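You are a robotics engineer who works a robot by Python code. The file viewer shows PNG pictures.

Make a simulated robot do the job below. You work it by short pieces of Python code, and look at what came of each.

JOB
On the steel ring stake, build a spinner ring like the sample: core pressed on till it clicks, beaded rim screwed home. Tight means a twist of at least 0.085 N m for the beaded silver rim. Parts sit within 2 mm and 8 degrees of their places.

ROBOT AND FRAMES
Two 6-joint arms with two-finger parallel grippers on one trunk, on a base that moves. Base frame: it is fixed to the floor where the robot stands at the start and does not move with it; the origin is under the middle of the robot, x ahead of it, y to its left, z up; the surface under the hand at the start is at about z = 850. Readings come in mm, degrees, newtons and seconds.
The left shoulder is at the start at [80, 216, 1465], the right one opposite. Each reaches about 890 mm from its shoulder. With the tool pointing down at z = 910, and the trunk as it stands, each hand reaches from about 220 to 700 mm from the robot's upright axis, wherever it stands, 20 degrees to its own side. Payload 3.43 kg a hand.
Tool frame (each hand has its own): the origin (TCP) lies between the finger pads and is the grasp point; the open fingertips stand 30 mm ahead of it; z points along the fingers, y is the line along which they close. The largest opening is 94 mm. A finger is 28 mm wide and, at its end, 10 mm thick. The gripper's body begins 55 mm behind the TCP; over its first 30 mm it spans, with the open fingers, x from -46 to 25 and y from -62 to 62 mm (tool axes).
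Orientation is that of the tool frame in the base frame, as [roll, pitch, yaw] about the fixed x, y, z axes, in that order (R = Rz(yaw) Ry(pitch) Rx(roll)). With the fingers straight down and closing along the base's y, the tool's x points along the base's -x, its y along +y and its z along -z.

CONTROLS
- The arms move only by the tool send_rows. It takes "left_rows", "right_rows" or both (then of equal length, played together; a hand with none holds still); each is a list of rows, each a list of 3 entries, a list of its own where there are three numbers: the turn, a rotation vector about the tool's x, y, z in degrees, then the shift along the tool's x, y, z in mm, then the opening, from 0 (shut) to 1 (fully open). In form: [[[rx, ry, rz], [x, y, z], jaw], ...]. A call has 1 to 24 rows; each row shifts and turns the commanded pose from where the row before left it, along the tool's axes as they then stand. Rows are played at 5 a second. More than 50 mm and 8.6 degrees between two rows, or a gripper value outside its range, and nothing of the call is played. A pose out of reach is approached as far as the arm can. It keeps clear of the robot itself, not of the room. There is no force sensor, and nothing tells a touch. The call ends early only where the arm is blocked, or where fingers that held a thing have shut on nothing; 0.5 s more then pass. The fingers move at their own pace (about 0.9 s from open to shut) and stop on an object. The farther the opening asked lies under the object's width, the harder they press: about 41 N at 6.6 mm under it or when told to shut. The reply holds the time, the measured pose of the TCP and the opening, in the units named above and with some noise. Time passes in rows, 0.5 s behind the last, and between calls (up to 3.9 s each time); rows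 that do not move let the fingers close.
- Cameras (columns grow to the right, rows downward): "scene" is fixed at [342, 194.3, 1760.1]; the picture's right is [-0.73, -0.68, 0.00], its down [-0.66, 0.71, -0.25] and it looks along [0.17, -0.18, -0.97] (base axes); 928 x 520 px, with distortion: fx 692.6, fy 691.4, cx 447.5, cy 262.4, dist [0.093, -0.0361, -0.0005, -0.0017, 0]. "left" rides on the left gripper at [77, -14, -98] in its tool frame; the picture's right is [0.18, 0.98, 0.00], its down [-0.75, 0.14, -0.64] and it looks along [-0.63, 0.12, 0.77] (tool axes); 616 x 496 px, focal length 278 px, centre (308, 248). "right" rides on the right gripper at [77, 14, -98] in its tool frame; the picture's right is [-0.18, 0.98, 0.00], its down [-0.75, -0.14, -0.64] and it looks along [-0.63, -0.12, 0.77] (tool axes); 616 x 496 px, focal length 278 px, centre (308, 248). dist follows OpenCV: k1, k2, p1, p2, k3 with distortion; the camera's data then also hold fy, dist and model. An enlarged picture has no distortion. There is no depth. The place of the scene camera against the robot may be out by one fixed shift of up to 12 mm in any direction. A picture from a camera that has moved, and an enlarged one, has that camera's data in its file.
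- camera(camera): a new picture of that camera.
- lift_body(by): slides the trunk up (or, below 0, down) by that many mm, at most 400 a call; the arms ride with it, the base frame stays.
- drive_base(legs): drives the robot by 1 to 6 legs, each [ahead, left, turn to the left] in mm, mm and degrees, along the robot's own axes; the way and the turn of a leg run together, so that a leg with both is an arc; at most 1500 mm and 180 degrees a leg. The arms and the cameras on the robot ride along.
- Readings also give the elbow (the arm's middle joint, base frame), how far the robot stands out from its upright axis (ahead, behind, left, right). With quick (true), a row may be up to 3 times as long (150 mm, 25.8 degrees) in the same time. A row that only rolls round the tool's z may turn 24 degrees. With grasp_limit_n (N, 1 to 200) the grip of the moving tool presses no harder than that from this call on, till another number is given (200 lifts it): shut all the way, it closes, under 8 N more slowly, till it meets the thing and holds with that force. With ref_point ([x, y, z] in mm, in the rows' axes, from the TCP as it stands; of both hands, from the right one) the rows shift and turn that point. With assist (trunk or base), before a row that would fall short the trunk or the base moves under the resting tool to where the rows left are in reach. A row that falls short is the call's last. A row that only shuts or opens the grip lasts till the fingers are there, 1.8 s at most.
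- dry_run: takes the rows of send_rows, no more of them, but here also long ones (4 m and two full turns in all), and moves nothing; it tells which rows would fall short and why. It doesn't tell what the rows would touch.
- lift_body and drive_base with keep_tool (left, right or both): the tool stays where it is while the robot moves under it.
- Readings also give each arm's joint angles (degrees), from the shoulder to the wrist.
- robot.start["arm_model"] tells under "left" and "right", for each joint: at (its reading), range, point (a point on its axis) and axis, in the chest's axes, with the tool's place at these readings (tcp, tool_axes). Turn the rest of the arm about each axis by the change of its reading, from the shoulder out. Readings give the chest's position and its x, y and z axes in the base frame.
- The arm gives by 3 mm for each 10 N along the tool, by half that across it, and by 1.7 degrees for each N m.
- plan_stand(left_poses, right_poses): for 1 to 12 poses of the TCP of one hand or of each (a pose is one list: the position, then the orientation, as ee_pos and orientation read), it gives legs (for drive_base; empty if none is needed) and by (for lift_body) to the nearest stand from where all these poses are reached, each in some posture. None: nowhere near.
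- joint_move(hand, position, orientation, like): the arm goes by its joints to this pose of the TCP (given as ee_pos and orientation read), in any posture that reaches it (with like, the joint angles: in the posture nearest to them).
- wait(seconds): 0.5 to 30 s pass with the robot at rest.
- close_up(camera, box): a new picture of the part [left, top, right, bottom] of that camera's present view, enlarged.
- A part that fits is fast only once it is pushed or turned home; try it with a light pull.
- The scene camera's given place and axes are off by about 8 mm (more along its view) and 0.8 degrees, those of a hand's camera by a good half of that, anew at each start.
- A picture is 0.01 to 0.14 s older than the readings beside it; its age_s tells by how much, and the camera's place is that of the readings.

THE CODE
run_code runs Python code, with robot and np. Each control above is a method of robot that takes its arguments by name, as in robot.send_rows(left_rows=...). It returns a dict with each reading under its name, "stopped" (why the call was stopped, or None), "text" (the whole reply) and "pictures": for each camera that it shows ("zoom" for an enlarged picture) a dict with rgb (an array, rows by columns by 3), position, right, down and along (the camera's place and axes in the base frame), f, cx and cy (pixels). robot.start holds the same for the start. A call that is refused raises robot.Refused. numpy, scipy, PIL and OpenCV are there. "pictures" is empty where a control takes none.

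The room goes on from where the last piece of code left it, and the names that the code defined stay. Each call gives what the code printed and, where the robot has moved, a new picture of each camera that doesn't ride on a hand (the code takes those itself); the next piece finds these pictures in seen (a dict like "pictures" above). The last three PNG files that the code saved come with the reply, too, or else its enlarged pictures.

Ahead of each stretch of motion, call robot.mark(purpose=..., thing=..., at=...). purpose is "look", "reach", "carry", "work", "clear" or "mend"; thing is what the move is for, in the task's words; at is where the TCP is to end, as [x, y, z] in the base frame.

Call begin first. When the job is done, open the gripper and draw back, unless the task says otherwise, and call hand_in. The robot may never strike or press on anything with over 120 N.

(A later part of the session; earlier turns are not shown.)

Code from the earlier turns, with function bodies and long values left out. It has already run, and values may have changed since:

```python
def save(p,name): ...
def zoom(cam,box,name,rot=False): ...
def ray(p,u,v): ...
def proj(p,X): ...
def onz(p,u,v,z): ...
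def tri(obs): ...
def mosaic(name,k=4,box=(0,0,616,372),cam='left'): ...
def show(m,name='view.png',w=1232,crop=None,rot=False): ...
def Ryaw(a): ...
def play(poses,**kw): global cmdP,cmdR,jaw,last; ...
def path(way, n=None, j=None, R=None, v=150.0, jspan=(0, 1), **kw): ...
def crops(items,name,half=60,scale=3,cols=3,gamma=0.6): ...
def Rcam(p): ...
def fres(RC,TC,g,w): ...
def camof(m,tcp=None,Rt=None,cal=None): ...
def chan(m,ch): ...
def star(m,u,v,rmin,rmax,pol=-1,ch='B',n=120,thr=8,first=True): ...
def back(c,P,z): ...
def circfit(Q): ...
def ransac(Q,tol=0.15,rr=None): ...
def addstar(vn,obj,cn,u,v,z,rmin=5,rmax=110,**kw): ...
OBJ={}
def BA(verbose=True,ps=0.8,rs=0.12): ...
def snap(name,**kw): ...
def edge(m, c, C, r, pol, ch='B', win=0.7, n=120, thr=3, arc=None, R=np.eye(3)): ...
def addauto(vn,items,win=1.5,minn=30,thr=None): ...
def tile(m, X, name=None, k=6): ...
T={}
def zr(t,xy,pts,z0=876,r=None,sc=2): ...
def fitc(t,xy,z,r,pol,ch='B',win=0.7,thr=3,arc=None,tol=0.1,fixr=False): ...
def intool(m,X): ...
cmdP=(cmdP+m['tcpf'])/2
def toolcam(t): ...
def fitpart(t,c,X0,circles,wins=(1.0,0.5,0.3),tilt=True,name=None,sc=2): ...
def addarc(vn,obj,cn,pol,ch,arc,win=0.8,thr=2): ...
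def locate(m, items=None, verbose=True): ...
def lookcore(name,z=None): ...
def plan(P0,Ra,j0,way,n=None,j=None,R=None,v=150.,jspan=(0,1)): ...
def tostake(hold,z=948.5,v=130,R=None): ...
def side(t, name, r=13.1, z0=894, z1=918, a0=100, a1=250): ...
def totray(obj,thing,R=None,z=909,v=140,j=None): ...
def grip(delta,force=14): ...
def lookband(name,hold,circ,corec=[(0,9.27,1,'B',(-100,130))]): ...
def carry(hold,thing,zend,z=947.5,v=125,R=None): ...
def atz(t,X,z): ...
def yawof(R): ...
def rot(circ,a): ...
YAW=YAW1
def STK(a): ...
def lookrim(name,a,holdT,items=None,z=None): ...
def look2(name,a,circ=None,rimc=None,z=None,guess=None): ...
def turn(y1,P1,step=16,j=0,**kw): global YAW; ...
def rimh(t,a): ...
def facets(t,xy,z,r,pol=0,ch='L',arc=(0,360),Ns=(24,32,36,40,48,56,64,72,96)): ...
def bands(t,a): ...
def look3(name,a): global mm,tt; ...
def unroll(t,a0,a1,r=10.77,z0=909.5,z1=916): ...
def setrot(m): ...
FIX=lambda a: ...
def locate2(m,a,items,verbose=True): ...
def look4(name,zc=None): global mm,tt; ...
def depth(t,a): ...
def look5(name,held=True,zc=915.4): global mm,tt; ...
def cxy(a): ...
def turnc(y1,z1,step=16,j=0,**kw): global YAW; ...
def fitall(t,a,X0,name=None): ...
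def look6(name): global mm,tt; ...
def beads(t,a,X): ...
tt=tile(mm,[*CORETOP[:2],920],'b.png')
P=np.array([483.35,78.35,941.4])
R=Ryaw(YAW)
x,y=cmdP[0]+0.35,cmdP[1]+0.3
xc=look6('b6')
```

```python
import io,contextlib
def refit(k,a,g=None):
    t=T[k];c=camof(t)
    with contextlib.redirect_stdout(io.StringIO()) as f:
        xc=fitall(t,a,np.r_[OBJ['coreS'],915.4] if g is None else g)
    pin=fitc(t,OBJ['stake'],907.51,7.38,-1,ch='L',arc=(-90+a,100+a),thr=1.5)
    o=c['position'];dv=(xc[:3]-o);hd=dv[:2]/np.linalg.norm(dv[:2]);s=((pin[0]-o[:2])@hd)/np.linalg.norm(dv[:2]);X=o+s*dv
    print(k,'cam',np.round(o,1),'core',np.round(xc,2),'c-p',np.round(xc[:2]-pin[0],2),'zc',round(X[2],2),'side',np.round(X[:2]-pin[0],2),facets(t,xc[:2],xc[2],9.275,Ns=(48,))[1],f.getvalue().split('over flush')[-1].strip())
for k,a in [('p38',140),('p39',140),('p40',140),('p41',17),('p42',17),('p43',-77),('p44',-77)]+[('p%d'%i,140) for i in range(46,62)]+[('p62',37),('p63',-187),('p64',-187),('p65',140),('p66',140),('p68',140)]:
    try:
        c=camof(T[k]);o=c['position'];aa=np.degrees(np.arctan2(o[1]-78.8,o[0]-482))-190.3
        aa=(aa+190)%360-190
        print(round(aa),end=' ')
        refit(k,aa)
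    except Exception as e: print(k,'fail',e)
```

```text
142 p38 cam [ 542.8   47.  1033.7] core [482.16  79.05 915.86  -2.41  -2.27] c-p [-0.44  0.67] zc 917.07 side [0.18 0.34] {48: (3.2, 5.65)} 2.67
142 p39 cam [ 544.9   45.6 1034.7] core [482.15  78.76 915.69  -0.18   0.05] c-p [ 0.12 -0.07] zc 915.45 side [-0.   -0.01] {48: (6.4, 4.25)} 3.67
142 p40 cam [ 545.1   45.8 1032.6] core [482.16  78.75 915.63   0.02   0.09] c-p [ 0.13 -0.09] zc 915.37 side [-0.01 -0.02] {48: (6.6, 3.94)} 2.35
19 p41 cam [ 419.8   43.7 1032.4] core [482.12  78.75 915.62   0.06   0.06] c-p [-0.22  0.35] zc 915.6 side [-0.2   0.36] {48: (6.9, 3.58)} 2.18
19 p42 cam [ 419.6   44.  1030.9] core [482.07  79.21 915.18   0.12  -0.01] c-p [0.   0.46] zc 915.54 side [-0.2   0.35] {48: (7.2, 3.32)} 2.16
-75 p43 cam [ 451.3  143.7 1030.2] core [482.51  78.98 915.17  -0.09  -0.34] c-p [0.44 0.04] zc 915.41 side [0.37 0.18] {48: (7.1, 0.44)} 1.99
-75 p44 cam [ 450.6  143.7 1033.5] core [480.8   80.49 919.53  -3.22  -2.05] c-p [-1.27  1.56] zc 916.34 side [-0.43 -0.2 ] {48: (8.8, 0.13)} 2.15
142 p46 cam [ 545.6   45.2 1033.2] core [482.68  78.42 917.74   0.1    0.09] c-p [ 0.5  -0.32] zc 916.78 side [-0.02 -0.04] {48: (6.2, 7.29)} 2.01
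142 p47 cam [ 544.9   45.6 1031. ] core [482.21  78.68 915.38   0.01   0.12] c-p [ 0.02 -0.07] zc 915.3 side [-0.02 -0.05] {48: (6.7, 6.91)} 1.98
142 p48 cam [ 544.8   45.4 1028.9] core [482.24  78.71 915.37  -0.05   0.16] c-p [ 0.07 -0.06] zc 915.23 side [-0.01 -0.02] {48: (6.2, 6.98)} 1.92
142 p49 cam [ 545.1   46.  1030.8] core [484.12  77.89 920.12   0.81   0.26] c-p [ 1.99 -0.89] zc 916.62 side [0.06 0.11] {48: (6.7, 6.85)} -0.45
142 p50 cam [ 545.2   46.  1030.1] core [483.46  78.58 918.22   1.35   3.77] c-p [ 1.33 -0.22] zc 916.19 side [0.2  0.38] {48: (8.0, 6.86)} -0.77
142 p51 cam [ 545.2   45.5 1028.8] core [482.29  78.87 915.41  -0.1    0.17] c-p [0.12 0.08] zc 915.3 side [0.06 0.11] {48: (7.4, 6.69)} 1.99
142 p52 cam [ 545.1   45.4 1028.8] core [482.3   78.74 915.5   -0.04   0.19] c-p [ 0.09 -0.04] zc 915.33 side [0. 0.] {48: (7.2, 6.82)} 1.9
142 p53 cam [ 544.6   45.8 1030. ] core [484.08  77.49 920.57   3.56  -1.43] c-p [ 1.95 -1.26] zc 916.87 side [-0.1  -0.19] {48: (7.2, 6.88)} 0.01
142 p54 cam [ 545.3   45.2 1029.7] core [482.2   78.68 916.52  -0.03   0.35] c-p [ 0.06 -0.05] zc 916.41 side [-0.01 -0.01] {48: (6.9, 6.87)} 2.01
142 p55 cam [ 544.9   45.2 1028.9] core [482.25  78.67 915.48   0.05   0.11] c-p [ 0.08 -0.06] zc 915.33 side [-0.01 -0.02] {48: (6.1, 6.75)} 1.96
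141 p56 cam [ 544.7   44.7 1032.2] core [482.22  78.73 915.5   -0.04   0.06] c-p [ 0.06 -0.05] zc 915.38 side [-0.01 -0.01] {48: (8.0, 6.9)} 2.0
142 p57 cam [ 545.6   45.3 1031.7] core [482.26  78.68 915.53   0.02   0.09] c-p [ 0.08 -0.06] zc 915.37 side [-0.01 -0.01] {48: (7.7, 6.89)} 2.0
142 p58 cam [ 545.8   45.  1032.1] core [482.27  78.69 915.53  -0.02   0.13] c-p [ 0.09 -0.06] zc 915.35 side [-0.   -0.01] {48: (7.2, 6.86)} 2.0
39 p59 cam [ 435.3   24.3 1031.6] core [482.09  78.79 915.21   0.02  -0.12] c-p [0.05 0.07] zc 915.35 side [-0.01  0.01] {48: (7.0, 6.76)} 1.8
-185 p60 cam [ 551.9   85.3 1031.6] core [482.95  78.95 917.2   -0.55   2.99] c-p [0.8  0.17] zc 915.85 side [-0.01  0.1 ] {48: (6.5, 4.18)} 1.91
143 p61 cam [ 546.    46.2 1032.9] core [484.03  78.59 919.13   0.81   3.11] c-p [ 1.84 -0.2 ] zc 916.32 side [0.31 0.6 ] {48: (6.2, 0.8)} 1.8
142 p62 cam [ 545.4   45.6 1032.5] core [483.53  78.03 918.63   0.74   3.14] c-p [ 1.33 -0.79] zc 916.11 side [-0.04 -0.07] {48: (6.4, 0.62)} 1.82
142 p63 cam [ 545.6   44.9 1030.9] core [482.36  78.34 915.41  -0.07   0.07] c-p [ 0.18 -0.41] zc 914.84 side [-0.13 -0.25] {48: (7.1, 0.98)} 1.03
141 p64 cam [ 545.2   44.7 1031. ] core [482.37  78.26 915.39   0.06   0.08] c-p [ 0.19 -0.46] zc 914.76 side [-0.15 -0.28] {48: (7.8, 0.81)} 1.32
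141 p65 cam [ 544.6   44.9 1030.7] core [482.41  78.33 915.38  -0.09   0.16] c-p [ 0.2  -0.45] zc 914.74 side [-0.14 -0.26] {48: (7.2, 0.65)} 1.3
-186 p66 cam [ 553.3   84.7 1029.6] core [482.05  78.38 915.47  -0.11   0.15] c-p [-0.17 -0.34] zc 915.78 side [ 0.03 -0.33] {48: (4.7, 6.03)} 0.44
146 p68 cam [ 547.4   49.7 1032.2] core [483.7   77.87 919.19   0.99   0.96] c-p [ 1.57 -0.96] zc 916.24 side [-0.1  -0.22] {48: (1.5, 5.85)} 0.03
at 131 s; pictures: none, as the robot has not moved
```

```python
robot.mark(purpose='work',thing='beaded rim',at=[482,78.8,941.1])
ECC=0.83-0.1j;CEN=483.35+78.95j
R=Ryaw(YAW)
play([(np.r_[cxy(YAW),935.5],R,0),(np.r_[cxy(YAW),937.8],R,0)])
turnc(-74.25,937.6,grasp_limit_n=20)
xc=look6('b7')
beads(tt,YAW,xc[:3]+[0,0,0.4])
```

```text
t 131.3 stop None cmd [482.57  78.66 937.8 ] err [-0.27  1.24  5.1 ] rot err [ 0.09 -0.18 -0.28] open 25.6 q [-23.0, -0.3, 0.0, 105.0, -0.1, -104.6, 49.9] chest [77.6, -1.2, 1465.3]
t 133.3 stop None cmd [483.22  79.78 937.6 ] err [-0.22 -0.58  4.6 ] rot err [-0.19 -0.06  0.07] open 25.9 q [-22.6, -0.3, 0.0, 104.9, 0.2, -104.5, -51.4] chest [77.5, -1.5, 1465.4]
hand [482.54  79.09 940.95] -cmd [-0.68 -0.69  3.35] rot [-0.3  -0.04  0.17] [('blueP', 100, 0.05), ('greenP', 113, 0.02), ('orangeP', 93, 0.05), ('yellowP', 96, 0.05), ('coreP', 77, 0.02), ('stake', 115, 0.02), ('stake', 120, 0.02)]
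core [482.31  79.02 915.26  -0.1   -0.14] [(80, -0.0, 80), (62, 0.02, 61), (80, -0.0, 80), (80, -0.0, 80), (78, 0.0, 72)] in tool [ 0.14 -0.22 25.68] bottom [482.35  78.99 896.86] 
 rim tilt [-0.27 -0.23] [(79, -0.02, 79), (68, -0.0, 68), (78, 0.02, 75)] over flush 0.39
pin [482.08  78.91] 179 core-pin [0.23 0.11] | if concentric: core z 915.28 side offset [0.22 0.12] facets (1218, {48: (7.6, 1.66)})
beads world 8.42 tool 2.67
at 133 s; pictures: scene, b.png
```

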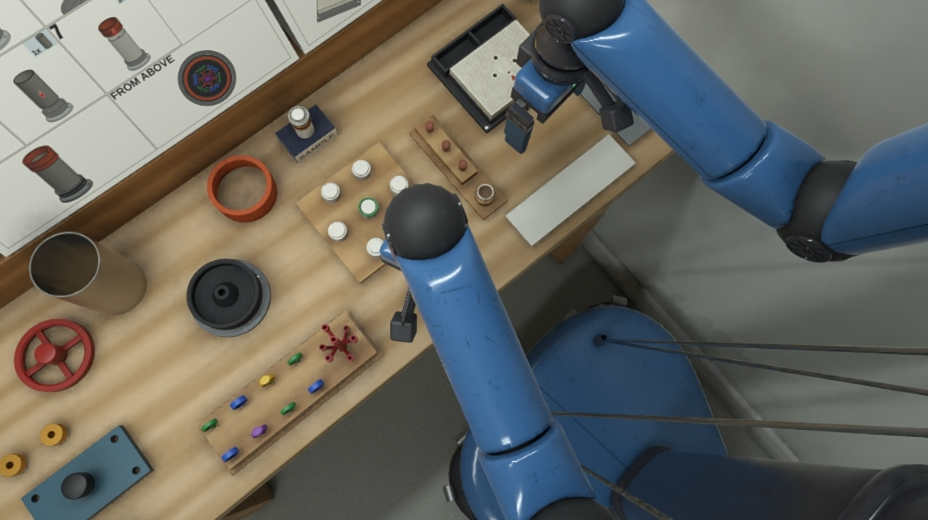

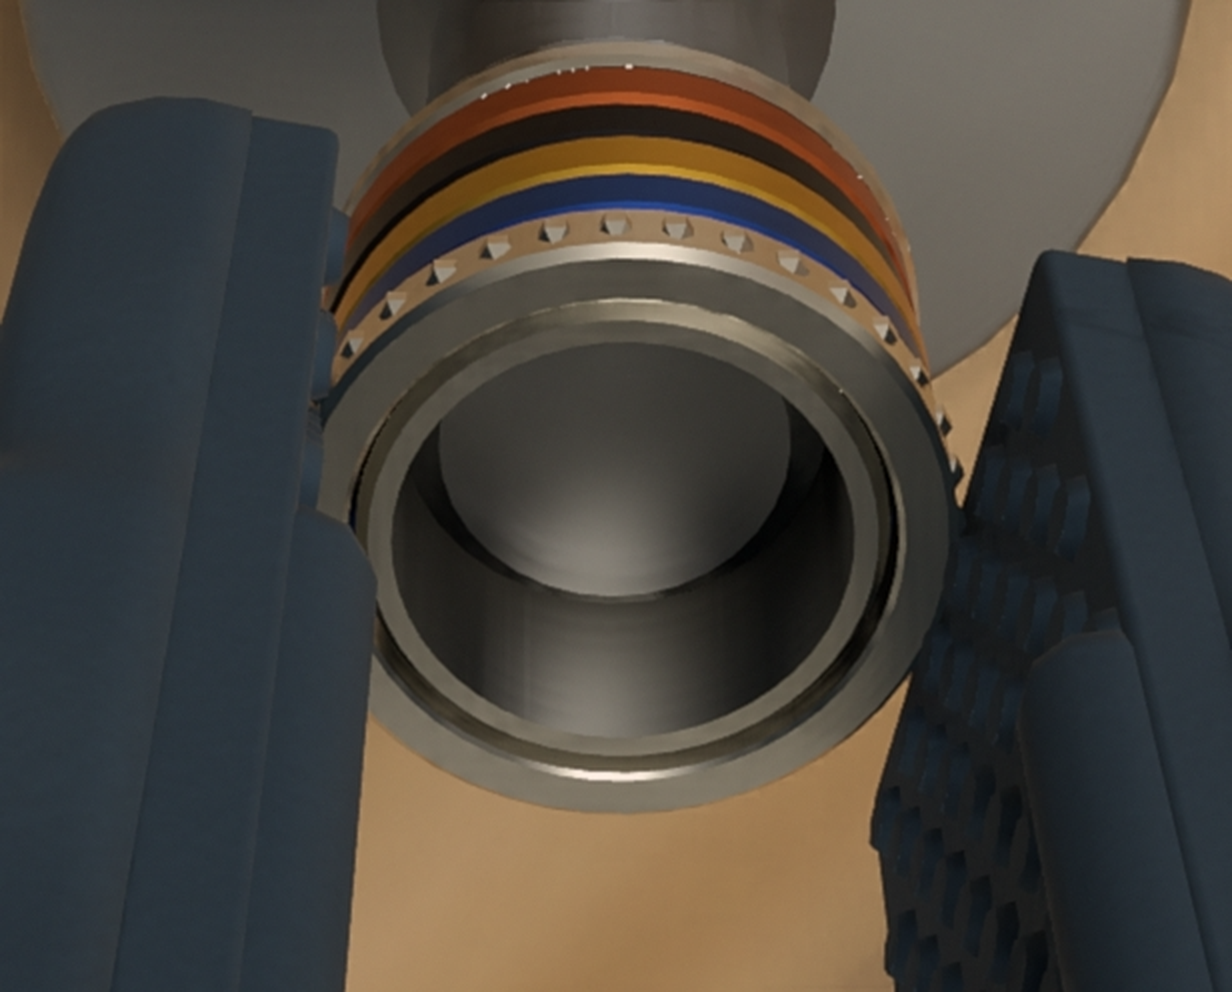

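```python
robot.mark(purpose='work',thing='beaded rim',at=[482,78.8,940.8])
CEN=483.2+78.88j;HC=np.array([0.14,-0.22,25.45])
turnc(-185,937.6)
xc=look6('b8')
beads(tt,YAW,xc[:3]+[0,0,0.15])
```

```text
t 135.2 stop None cmd [484.09  78.74 937.6 ] err [-0.29 -0.34  3.5 ] rot err [-0.1   0.01 -0.28] open 25.9 q [-22.9, 0.0, 0.0, 104.5, 0.0, -104.5, -162.2] chest [78.0, -1.0, 1465.5]
hand [482.31  78.2  940.41] -cmd [-1.78 -0.54  2.81] rot [-0.05  0.   -0.24] [('rimP', 62, 0.02), ('stake', 115, 0.02), ('stake', 114, 0.02)]
core [482.5   78.38 915.48  -0.1    0.09] [(80, -0.0, 80), (69, -0.0, 69), (65, 0.0, 65), (74, 0.0, 73), (80, 0.0, 78)] in tool [ 0.18 -0.22 24.94] bottom [482.47  78.35 897.08] 
 rim tilt [-0.31  0.13] [(71, -0.02, 71), (69, -0.0, 69), (78, 0.02, 76)] over flush 0.31
pin [482.2   78.82] 173 core-pin [ 0.31 -0.45] | if concentric: core z 915.08 side offset [ 0.06 -0.48] facets (506, {48: (8.2, 5.39)})
beads world 7.72 tool 2.72
at 135 s; pictures: scene, b.png
```

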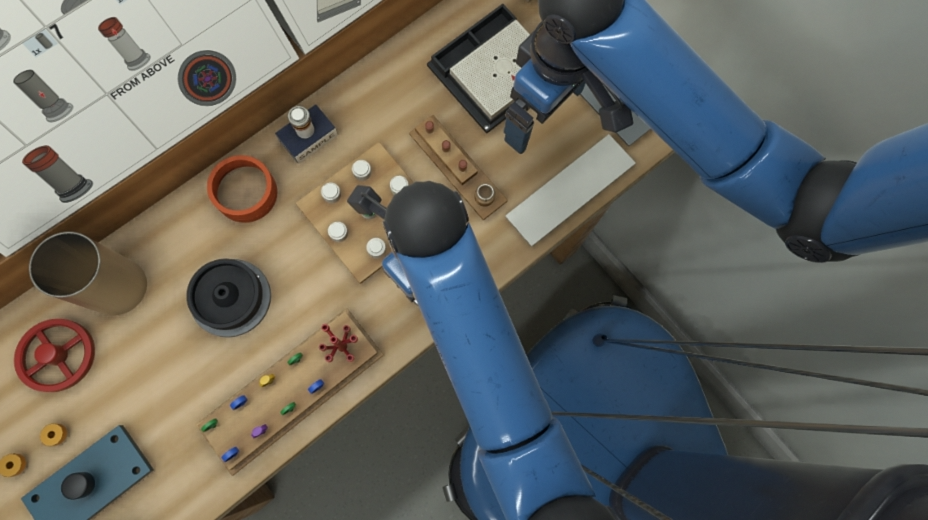

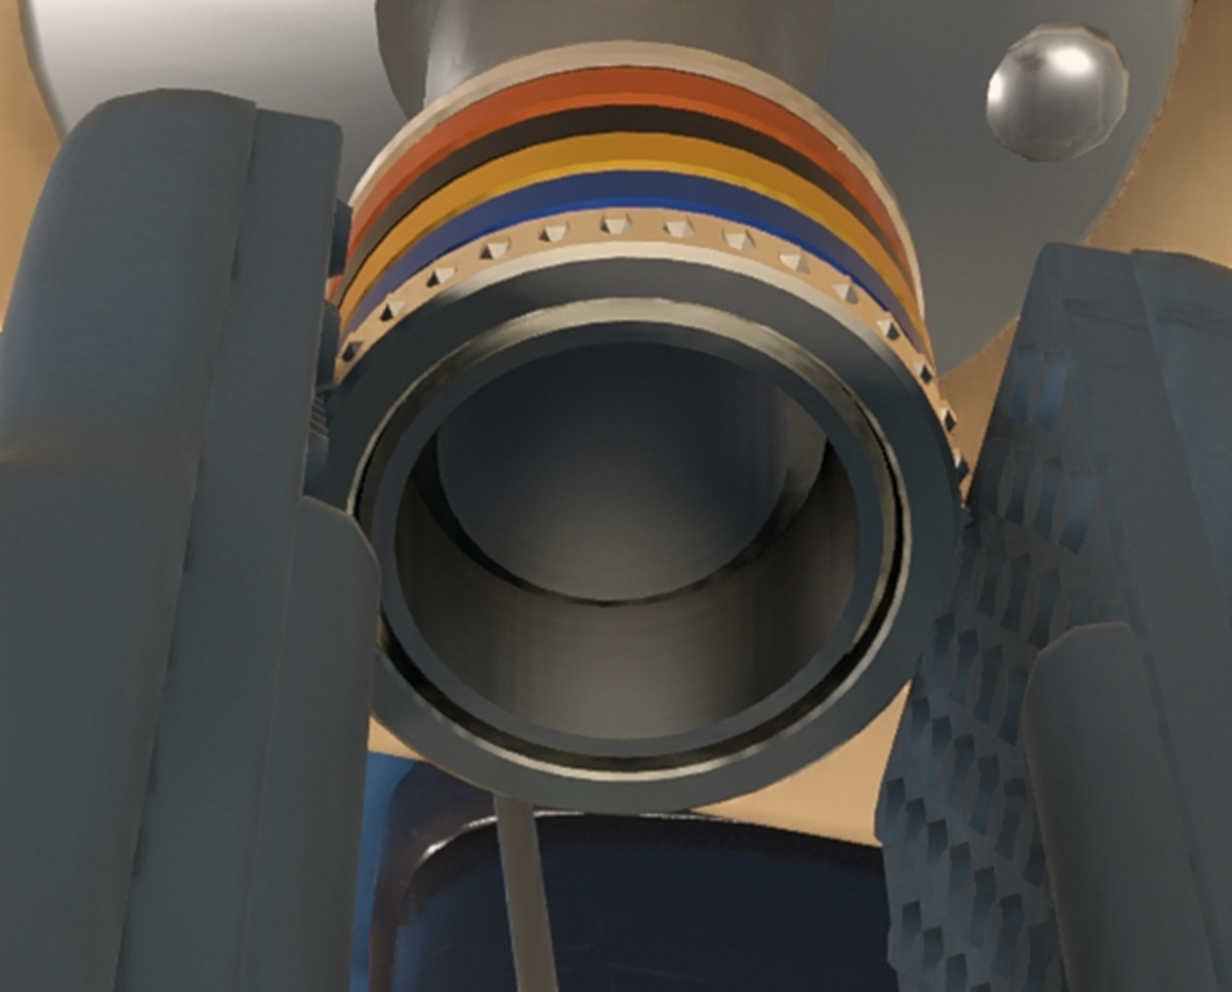

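```python
robot.mark(purpose='mend',thing='core',at=[482,78.8,942.5])
N=24;y0=YAW;y1=140;z0=cmdP[2];xy0=cmdP[:2].copy();xy1=np.array([483.75,78.3])
zs=[939.5,944,952,959]+[962]*15+[960,954,948,943.8,942.3]
w=np.array([0,0,0.15,0.5]+[1]*14+[0.7,0.35,0.1,0,0,0]);e=np.cumsum(w)/w.sum()
print((y1-y0)*w.max()/w.sum(),len(zs),len(w))
play([(np.r_[xy0+(xy1-xy0)*u,z],Ryaw(y0+(y1-y0)*u),0) for u,z in zip(e,zs)],grasp_limit_n=200)
YAW=y1;HC=np.array([0.18,-0.22,24.95])
xc=look6('b9')
```

```text
20.569620253164555 24 24
Traceback (most recent call last):
  File "code106", line 6, in <module>
    play([(np.r_[xy0+(xy1-xy0)*u,z],Ryaw(y0+(y1-y0)*u),0) for u,z in zip(e,zs)],grasp_limit_n=200)
    ~~~~^^^^^^^^^^^^^^^^^^^^^^^^^^^^^^^^^^^^^^^^^^^^^^^^^^^^^^^^^^^^^^^^^^^^^^^^^^^^^^^^^^^^^^^^^^
  File "code10", line 36, in play
    r=robot.send_rows(left_rows=rows,**kw)
Refused: row 4 steps farther than a row can; nothing moved
at 135 s; pictures: scene
```

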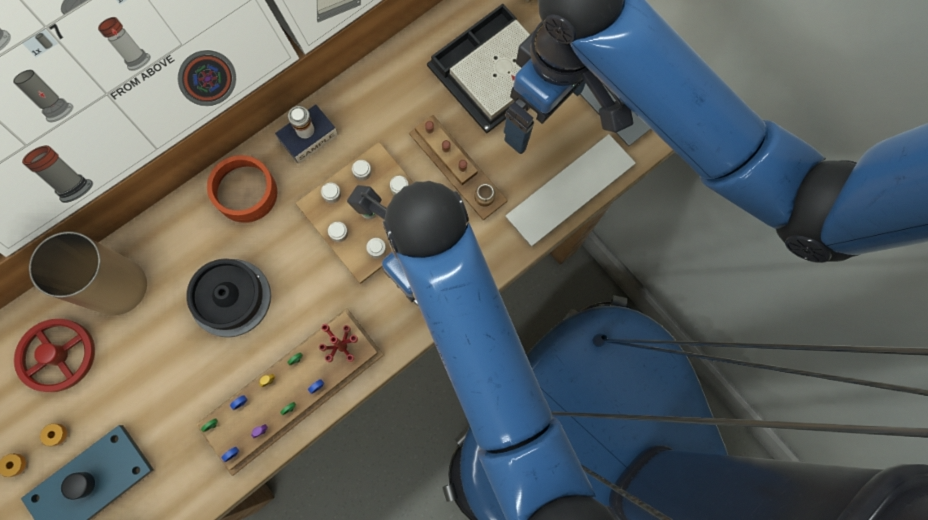

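```python
robot.mark(purpose='mend',thing='core',at=[482,78.8,942.5])
zs=[939.5,946,956,962]+[962]*15+[960,954,948,943.8,942.3]
w=np.array([0,0,2,8.4]+[20.4]*15+[8.4,0.2,0,0,0]);e=np.cumsum(w)/w.sum()
print(w.sum(),len(zs),len(w))
play([(np.r_[xy0+(xy1-xy0)*u,z],Ryaw(y0+(y1-y0)*u),0) for u,z in zip(e,zs)],grasp_limit_n=200)
YAW=y1;HC=np.array([0.18,-0.22,24.95])
xc=look6('b9')
```

```text
325.0 24 24
t 140.2 stop None cmd [483.75  78.3  942.3 ] err [-0.55 -0.4   2.9 ] rot err [ 0.23 -0.19 -0.38] open 25.2 q [-23.0, -0.1, 0.0, 105.1, -0.2, -104.9, 162.8] chest [78.8, 0.4, 1465.3]
hand [482.05  79.03 943.18] -cmd [-1.7   0.73  0.88] rot [ 0.19 -0.13 -0.39] [('coreP', 78, 0.02), ('stake', 115, 0.02), ('stake', 97, 0.02)]
core [482.31  79.19 918.12   0.15  -0.12] [(80, -0.0, 80), (80, -0.0, 80), (80, 0.0, 80), (77, -0.0, 77), (80, 0.0, 77)] in tool [ 0.11 -0.2  25.06] bottom [482.35  79.24 899.72] 
 rim tilt [0.29 0.08] [(80, -0.02, 79), (63, 0.0, 62), (78, 0.02, 77)] over flush 0.31
pin [482.18  78.76] 173 core-pin [0.13 0.43] | if concentric: core z 918.26 side offset [0.21 0.39] facets (1196, {48: (7.7, 7.34)})
at 140 s; pictures: scene, b.png
```

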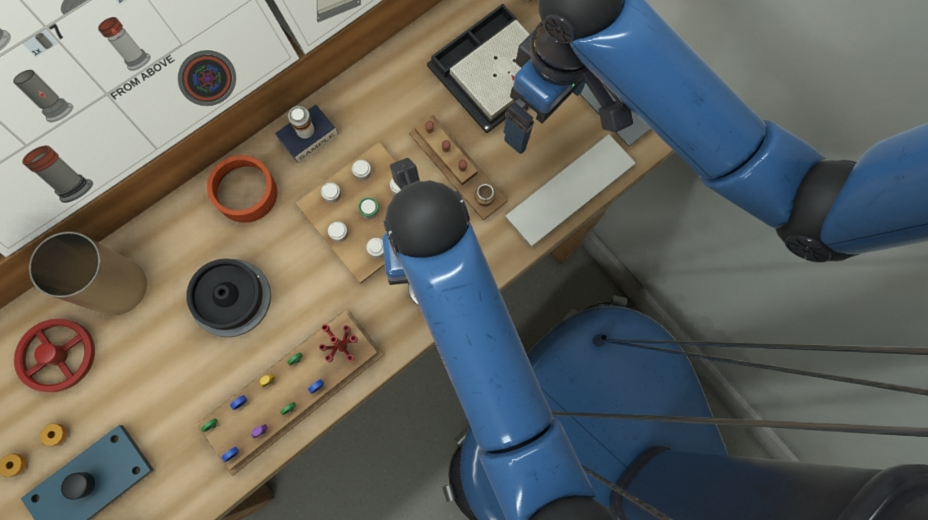

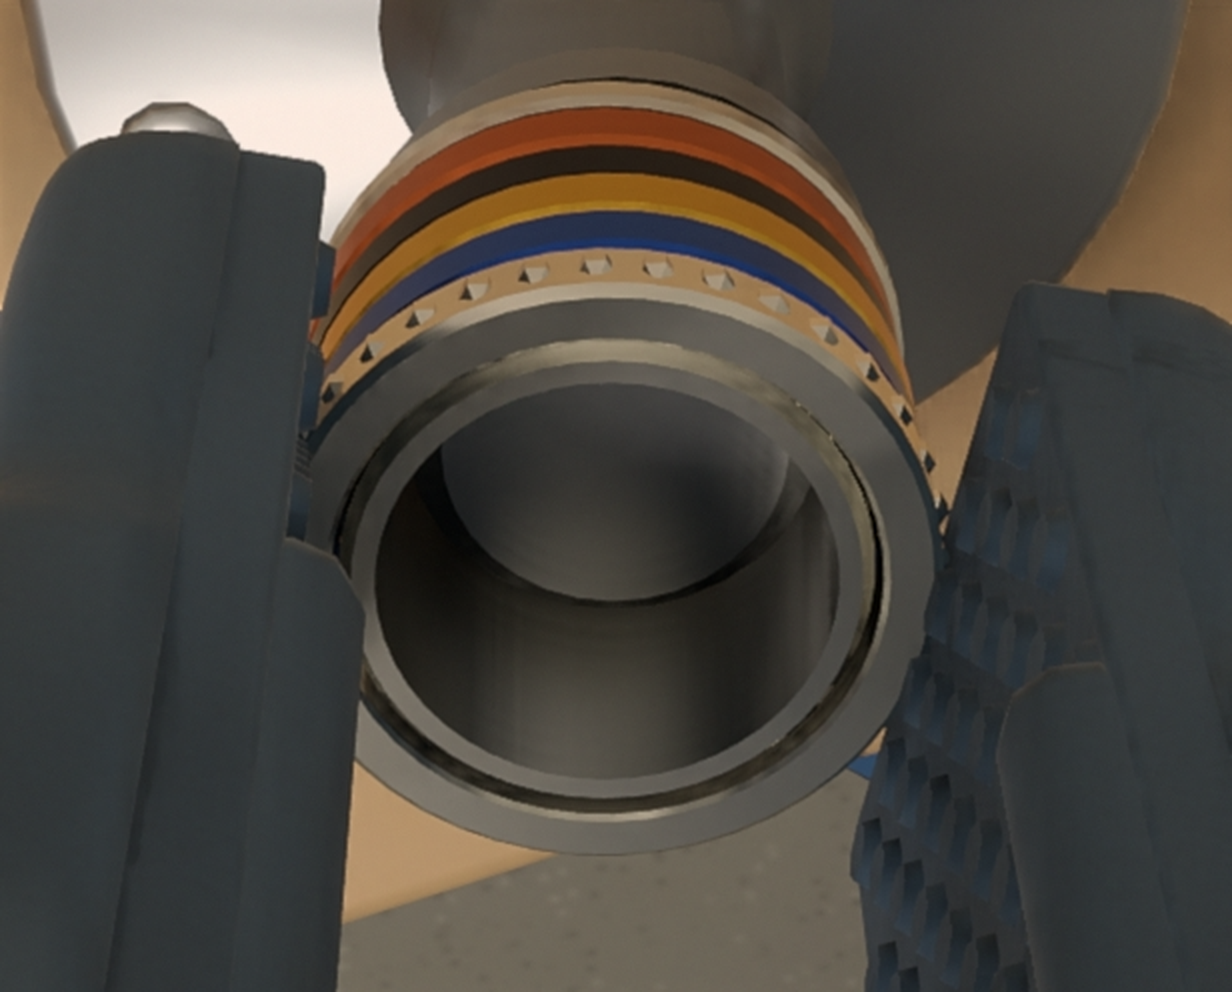

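```python
robot.mark(purpose='work',thing='core',at=[482,78.6,940.5])
path([[483.65,77.8,940.0]],n=2)
xc=look6('b10')
```

```text
t 140.9 stop None cmd [483.65  77.8  940.  ] err [0.35 1.1  1.5 ] rot err [ 0.23 -0.19 -0.38] open 25.2 q [-23.0, -0.1, 0.0, 104.8, -0.2, -104.6, 162.8] chest [78.6, 0.5, 1465.3]
hand [482.01  78.98 941.22] -cmd [-1.64  1.18  1.22] rot [ 0.16 -0.18 -0.41] [('coreP', 80, 0.02), ('stake', 115, 0.02), ('stake', 94, 0.02)]
core [482.29  79.13 916.15   0.15  -0.15] [(80, 0.0, 80), (80, 0.0, 80), (52, -0.02, 52), (76, -0.0, 75), (80, 0.0, 77)] in tool [ 0.1  -0.19 25.07] bottom [482.34  79.18 897.75] 
 rim tilt [0.22 0.01] [(78, -0.02, 78), (60, -0.0, 59), (79, 0.02, 78)] over flush 0.3
pin [482.16  78.78] 180 core-pin [0.13 0.35] | if concentric: core z 916.24 side offset [0.17 0.32] facets (886, {48: (7.8, 7.5)})
at 141 s; pictures: scene, b.png
```

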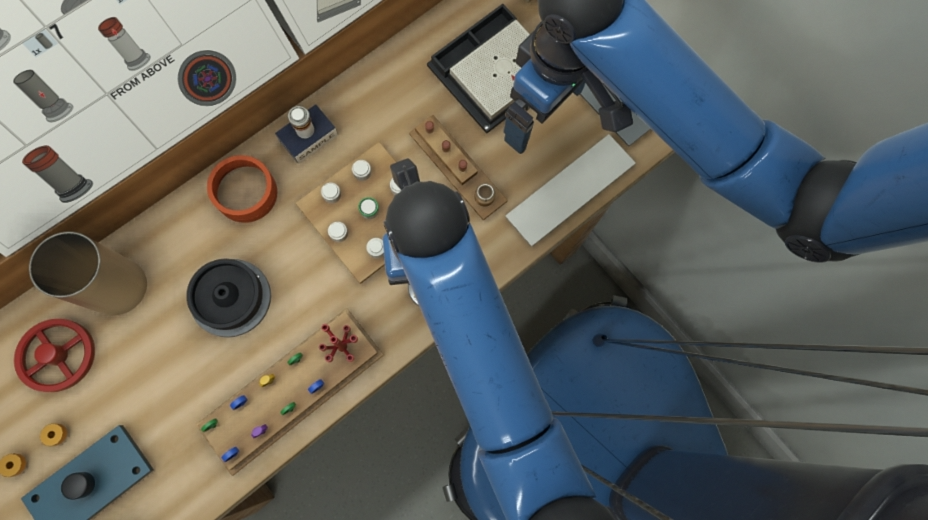

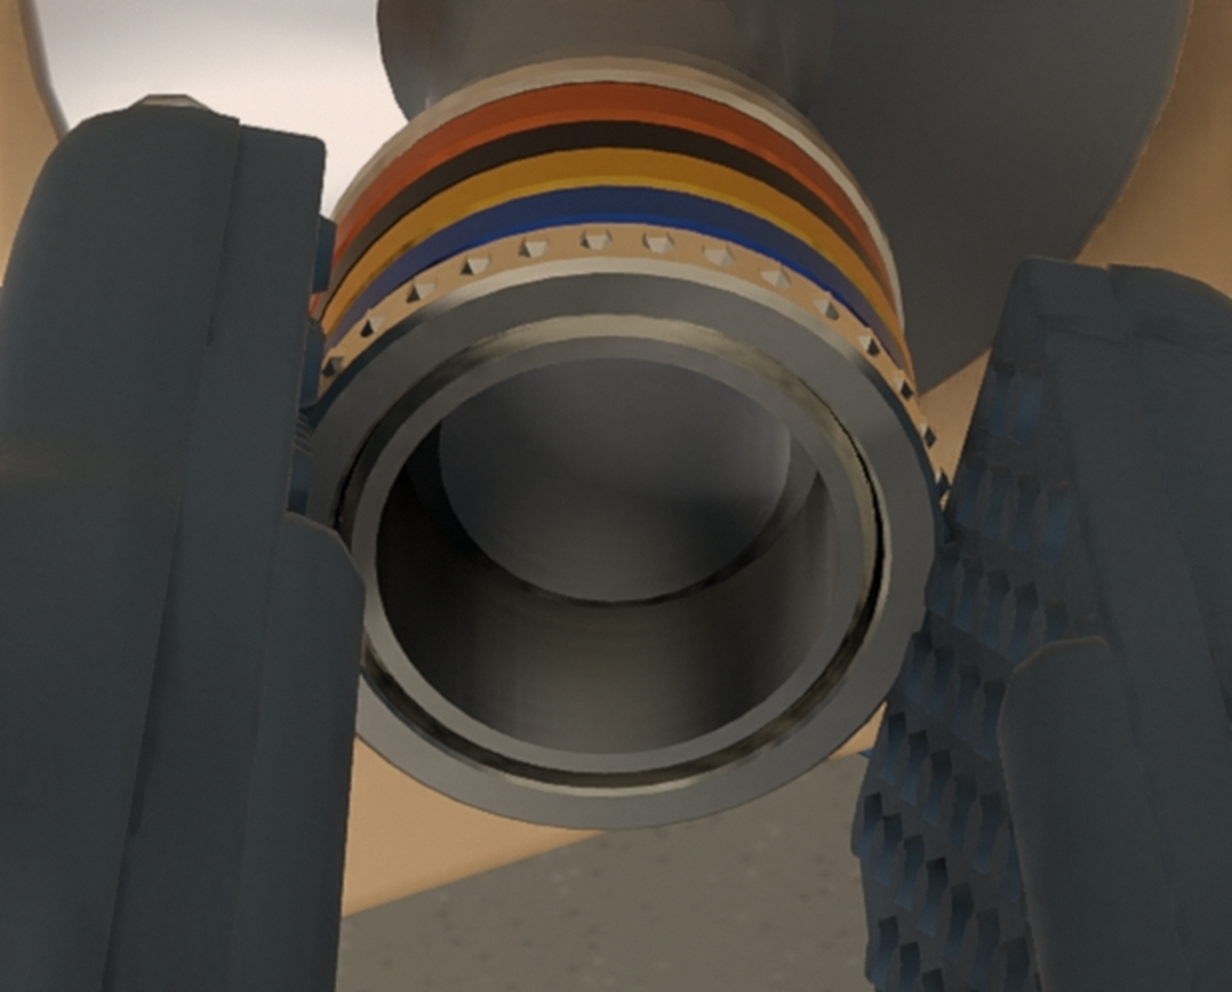

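```python
path([[483.58,77.45,939.6]],n=1)
xc=look6('b11')
```

```text
t 141.5 stop None cmd [483.58  77.45 939.6 ] err [-0.78  1.05  1.3 ] rot err [ 0.31 -0.26 -0.38] open 25.2 q [-23.2, -0.2, 0.0, 104.7, -0.3, -104.5, 162.9] chest [78.7, 0.6, 1465.3]
hand [481.4   78.3  940.77] -cmd [-2.18  0.85  1.17] rot [ 0.21 -0.24 -0.44] [('coreP', 73, 0.02), ('stake', 114, 0.02), ('stake', 97, 0.02)]
core [481.71  78.47 915.69   0.21  -0.23] [(80, -0.0, 80), (80, 0.0, 80), (80, 0.0, 80), (80, -0.0, 80), (80, 0.0, 78)] in tool [ 0.11 -0.19 25.08] bottom [481.78  78.54 897.29] 
 rim tilt [ 0.28 -0.07] [(78, -0.02, 78), (62, -0.0, 62), (79, 0.02, 76)] over flush 0.31
pin [482.13  78.76] 173 core-pin [-0.42 -0.29] | if concentric: core z 916.06 side offset [-0.22 -0.4 ] facets (1132, {48: (7.8, 0.03)})
at 141 s; pictures: scene, b.png
```

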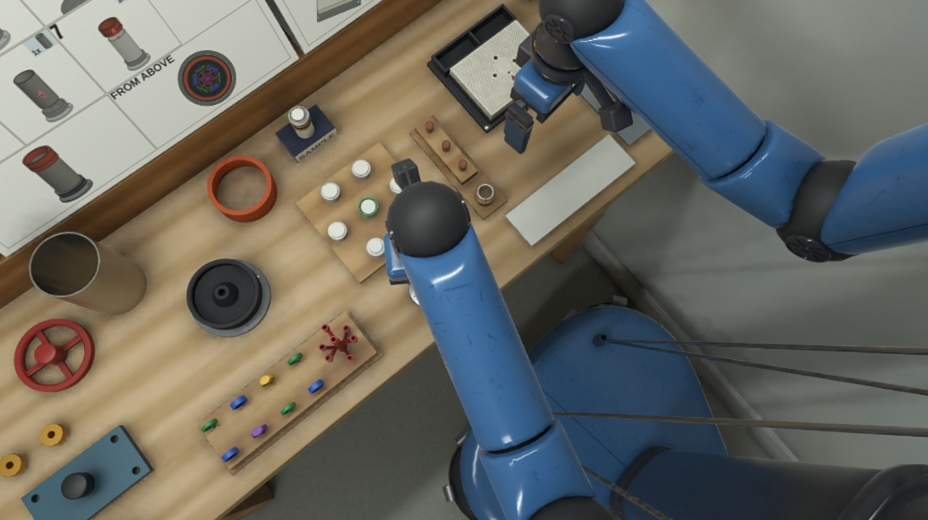

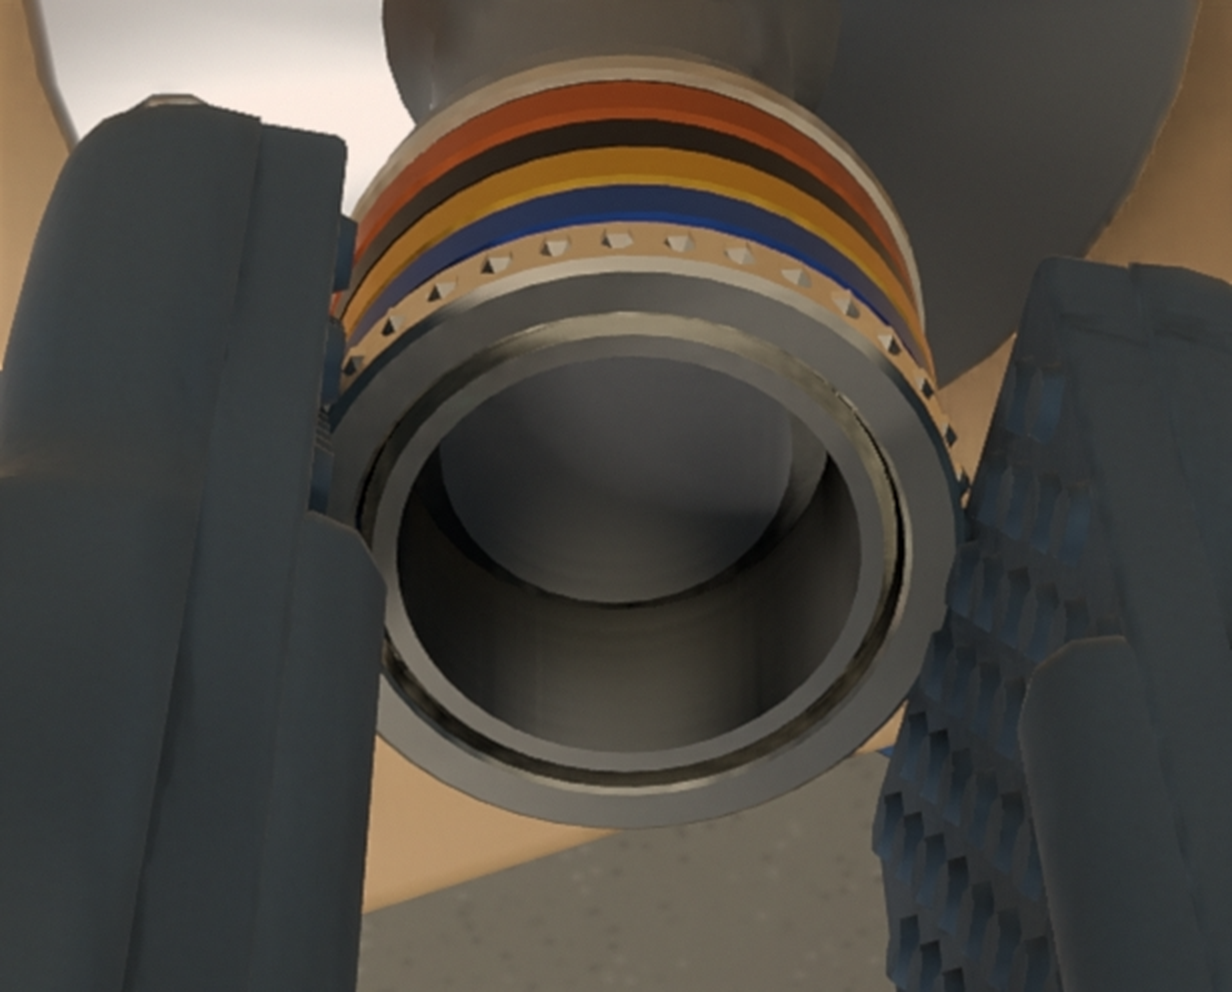

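```python
R=Ryaw(YAW)
play([(np.array([483.95,77.72,939.4]),R,0),(np.array([483.95,77.72,938.3]),R,0)])
xc=look6('b12')
```

```text
t 142.0 stop None cmd [483.95  77.72 938.3 ] err [-1.15  0.78  2.6 ] rot err [ 0.23 -0.19 -0.38] open 25.2 q [-23.1, -0.2, 0.0, 104.7, -0.2, -104.5, 162.9] chest [78.5, 0.6, 1465.3]
hand [481.47  78.39 940.47] -cmd [-2.48  0.67  2.17] rot [ 0.15 -0.2  -0.43] [('coreP', 72, 0.02), ('stake', 114, 0.02), ('stake', 98, 0.02)]
core [481.77  78.54 915.41   0.1   -0.1 ] [(80, -0.0, 80), (80, -0.0, 80), (80, -0.0, 80), (80, -0.0, 80), (80, -0.0, 78)] in tool [ 0.11 -0.2  25.07] bottom [481.8   78.57 897.01] 
 rim tilt [ 0.22 -0.  ] [(79, -0.02, 79), (62, 0.0, 62), (78, 0.02, 77)] over flush 0.31
pin [482.14  78.78] 175 core-pin [-0.37 -0.24] | if concentric: core z 915.75 side offset [-0.19 -0.34] facets (1267, {48: (6.7, 7.47)})
at 142 s; pictures: scene, b.png
```

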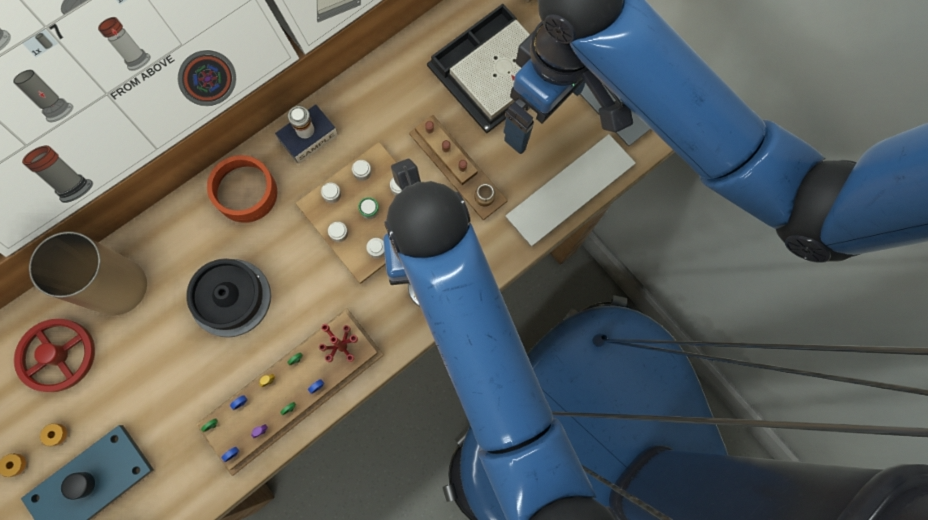

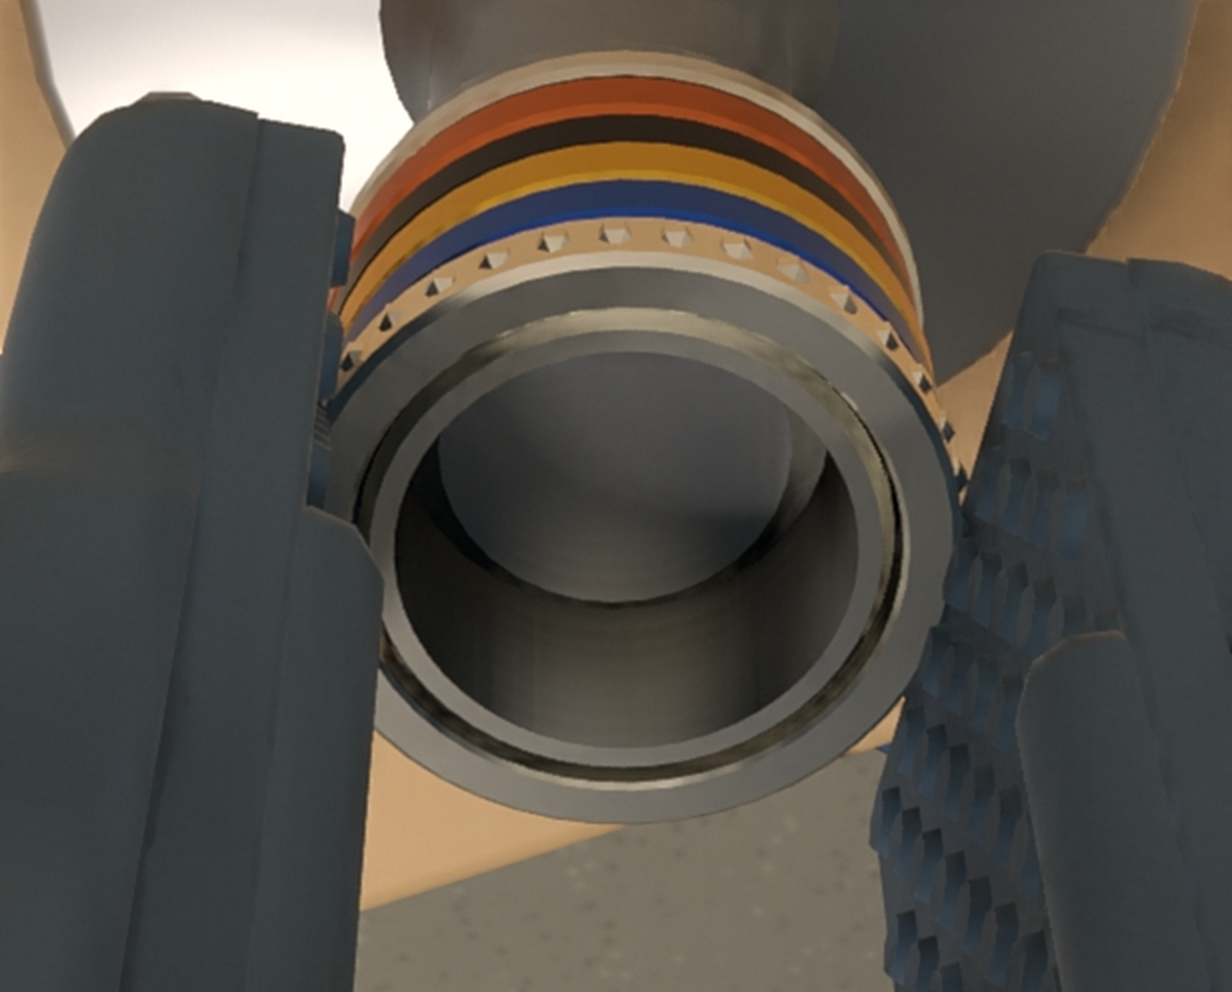

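```python
path([[484.3,77.92,938.3]],n=2)
xc=look6('b13')
```

```text
t 142.9 stop None cmd [484.3   77.92 938.3 ] err [-0.2   0.98  1.1 ] rot err [ 0.14  0.01 -0.08] open 25.2 q [-22.8, 0.0, 0.0, 104.5, 0.0, -104.5, 162.9] chest [77.5, -0.8, 1464.8]
hand [482.38  78.79 940.47] -cmd [-1.92  0.87  2.17] rot [ 0.1   0.01 -0.12] [('coreP', 78, 0.02), ('stake', 114, 0.02), ('stake', 94, 0.02)]
core [482.59  78.9  915.43   0.07   0.09] [(80, -0.0, 80), (80, -0.0, 80), (59, -0.02, 56), (74, 0.0, 73), (80, -0.0, 79)] in tool [ 0.12 -0.19 25.04] bottom [482.56  78.92 897.03] 
 rim tilt [0.12 0.23] [(78, -0.02, 77), (60, 0.0, 60), (79, 0.02, 77)] over flush 0.3
pin [482.17  78.69] 180 core-pin [0.42 0.21] | if concentric: core z 915.0 side offset [0.18 0.33] facets (997, {48: (8.3, 0.1)})
at 143 s; pictures: scene, b.png
```

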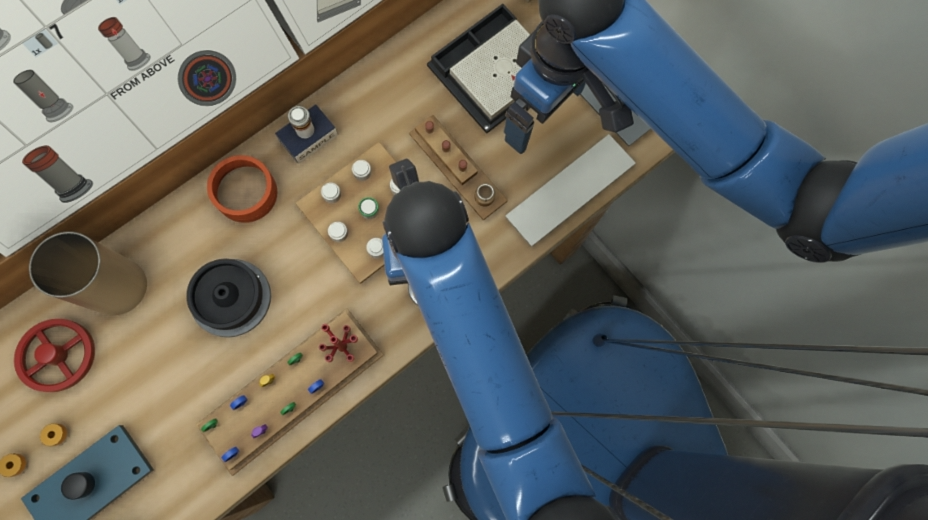

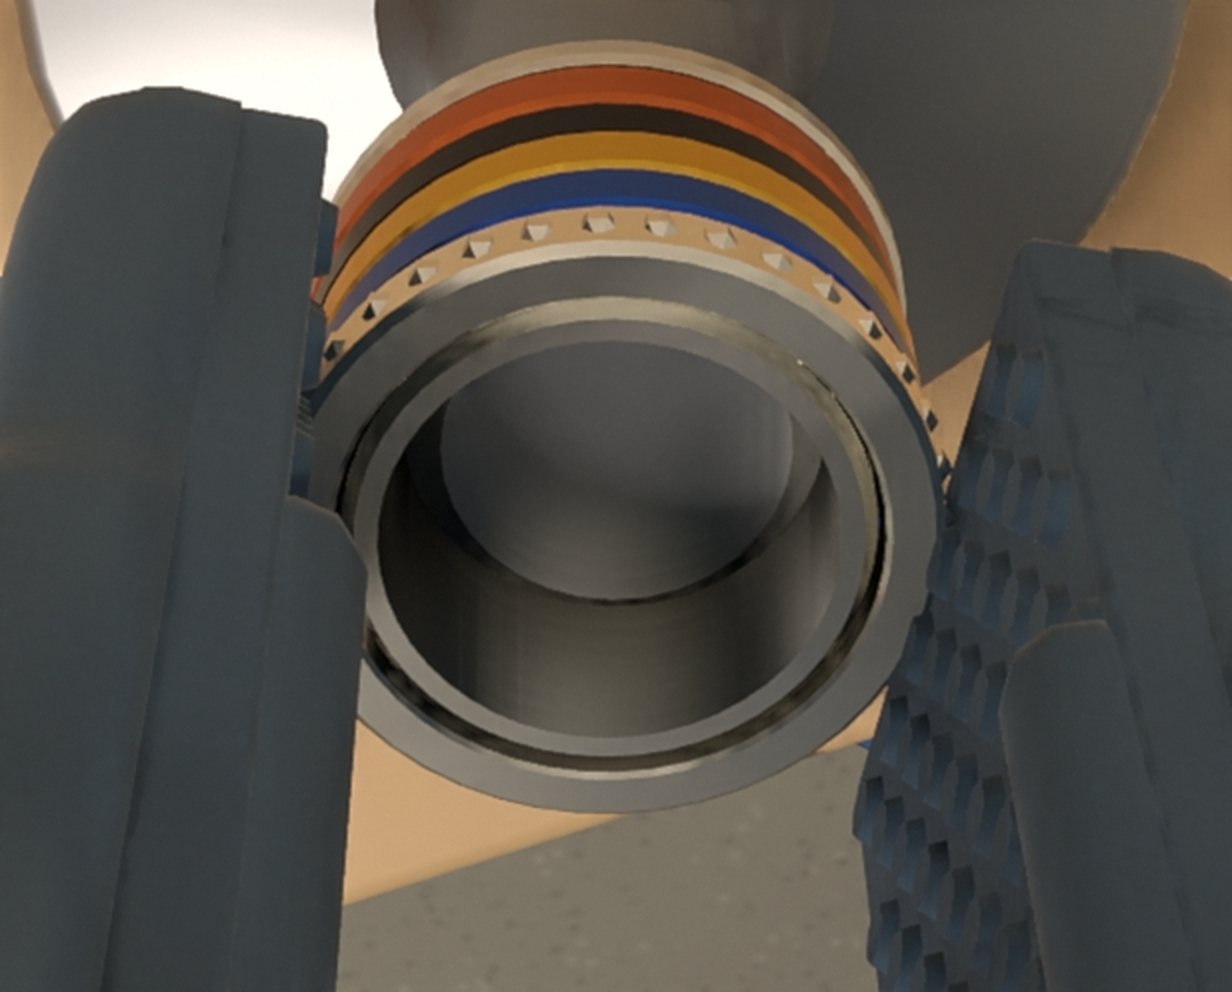

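```python
robot.mark(purpose='work',thing='beaded rim',at=[482,78.8,940.3])
CEN=483.2+78.75j
path([[483.95,78.0,936.9]],n=2,grasp_limit_n=25)
turnc(16.25,936.9)
xc=look6('b14')
beads(tt,YAW,xc[:3]+[0,0,0.05])
```

```text
t 143.6 stop None cmd [483.95  78.   936.9 ] err [0.15 0.9  2.4 ] rot err [ 0.14  0.01 -0.08] open 25.7 q [-22.9, 0.0, 0.0, 104.5, 0.0, -104.5, 163.0] chest [77.4, -0.7, 1464.8]
t 146.1 stop None cmd [482.44  78.56 936.9 ] err [0.36 0.84 3.3 ] rot err [ 0.1   0.03 -0.33] open 25.7 q [-23.0, -0.2, 0.0, 104.6, -0.1, -104.5, 39.1] chest [77.6, -0.7, 1464.8]
hand [482.58  79.07 939.89] -cmd [0.14 0.51 2.99] rot [ 0.13  0.01 -0.31] [('blackP', 94, 0.05), ('greenP', 35, 0.04), ('rimP', 66, 0.03), ('stake', 90, 0.02), ('stake', 120, 0.02)]
core [481.99  78.77 915.33   0.15   0.  ] [(80, 0.0, 80), (80, 0.0, 80), (80, 0.0, 80), (74, 0.0, 73), (78, -0.0, 75)] in tool [ 0.66 -0.18 24.56] bottom [481.99  78.82 896.93] 
 rim tilt [ 0.1  -0.06] [(73, -0.01, 73), (69, 0.0, 69), (75, 0.01, 72)] over flush 0.28
pin [482.07  78.75] 180 core-pin [-0.08  0.02] | if concentric: core z 915.24 side offset [-0.02  0.04] facets (1077, {48: (8.2, 3.66)})
beads world 6.02 tool 9.77
at 146 s; pictures: scene, b.png
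```

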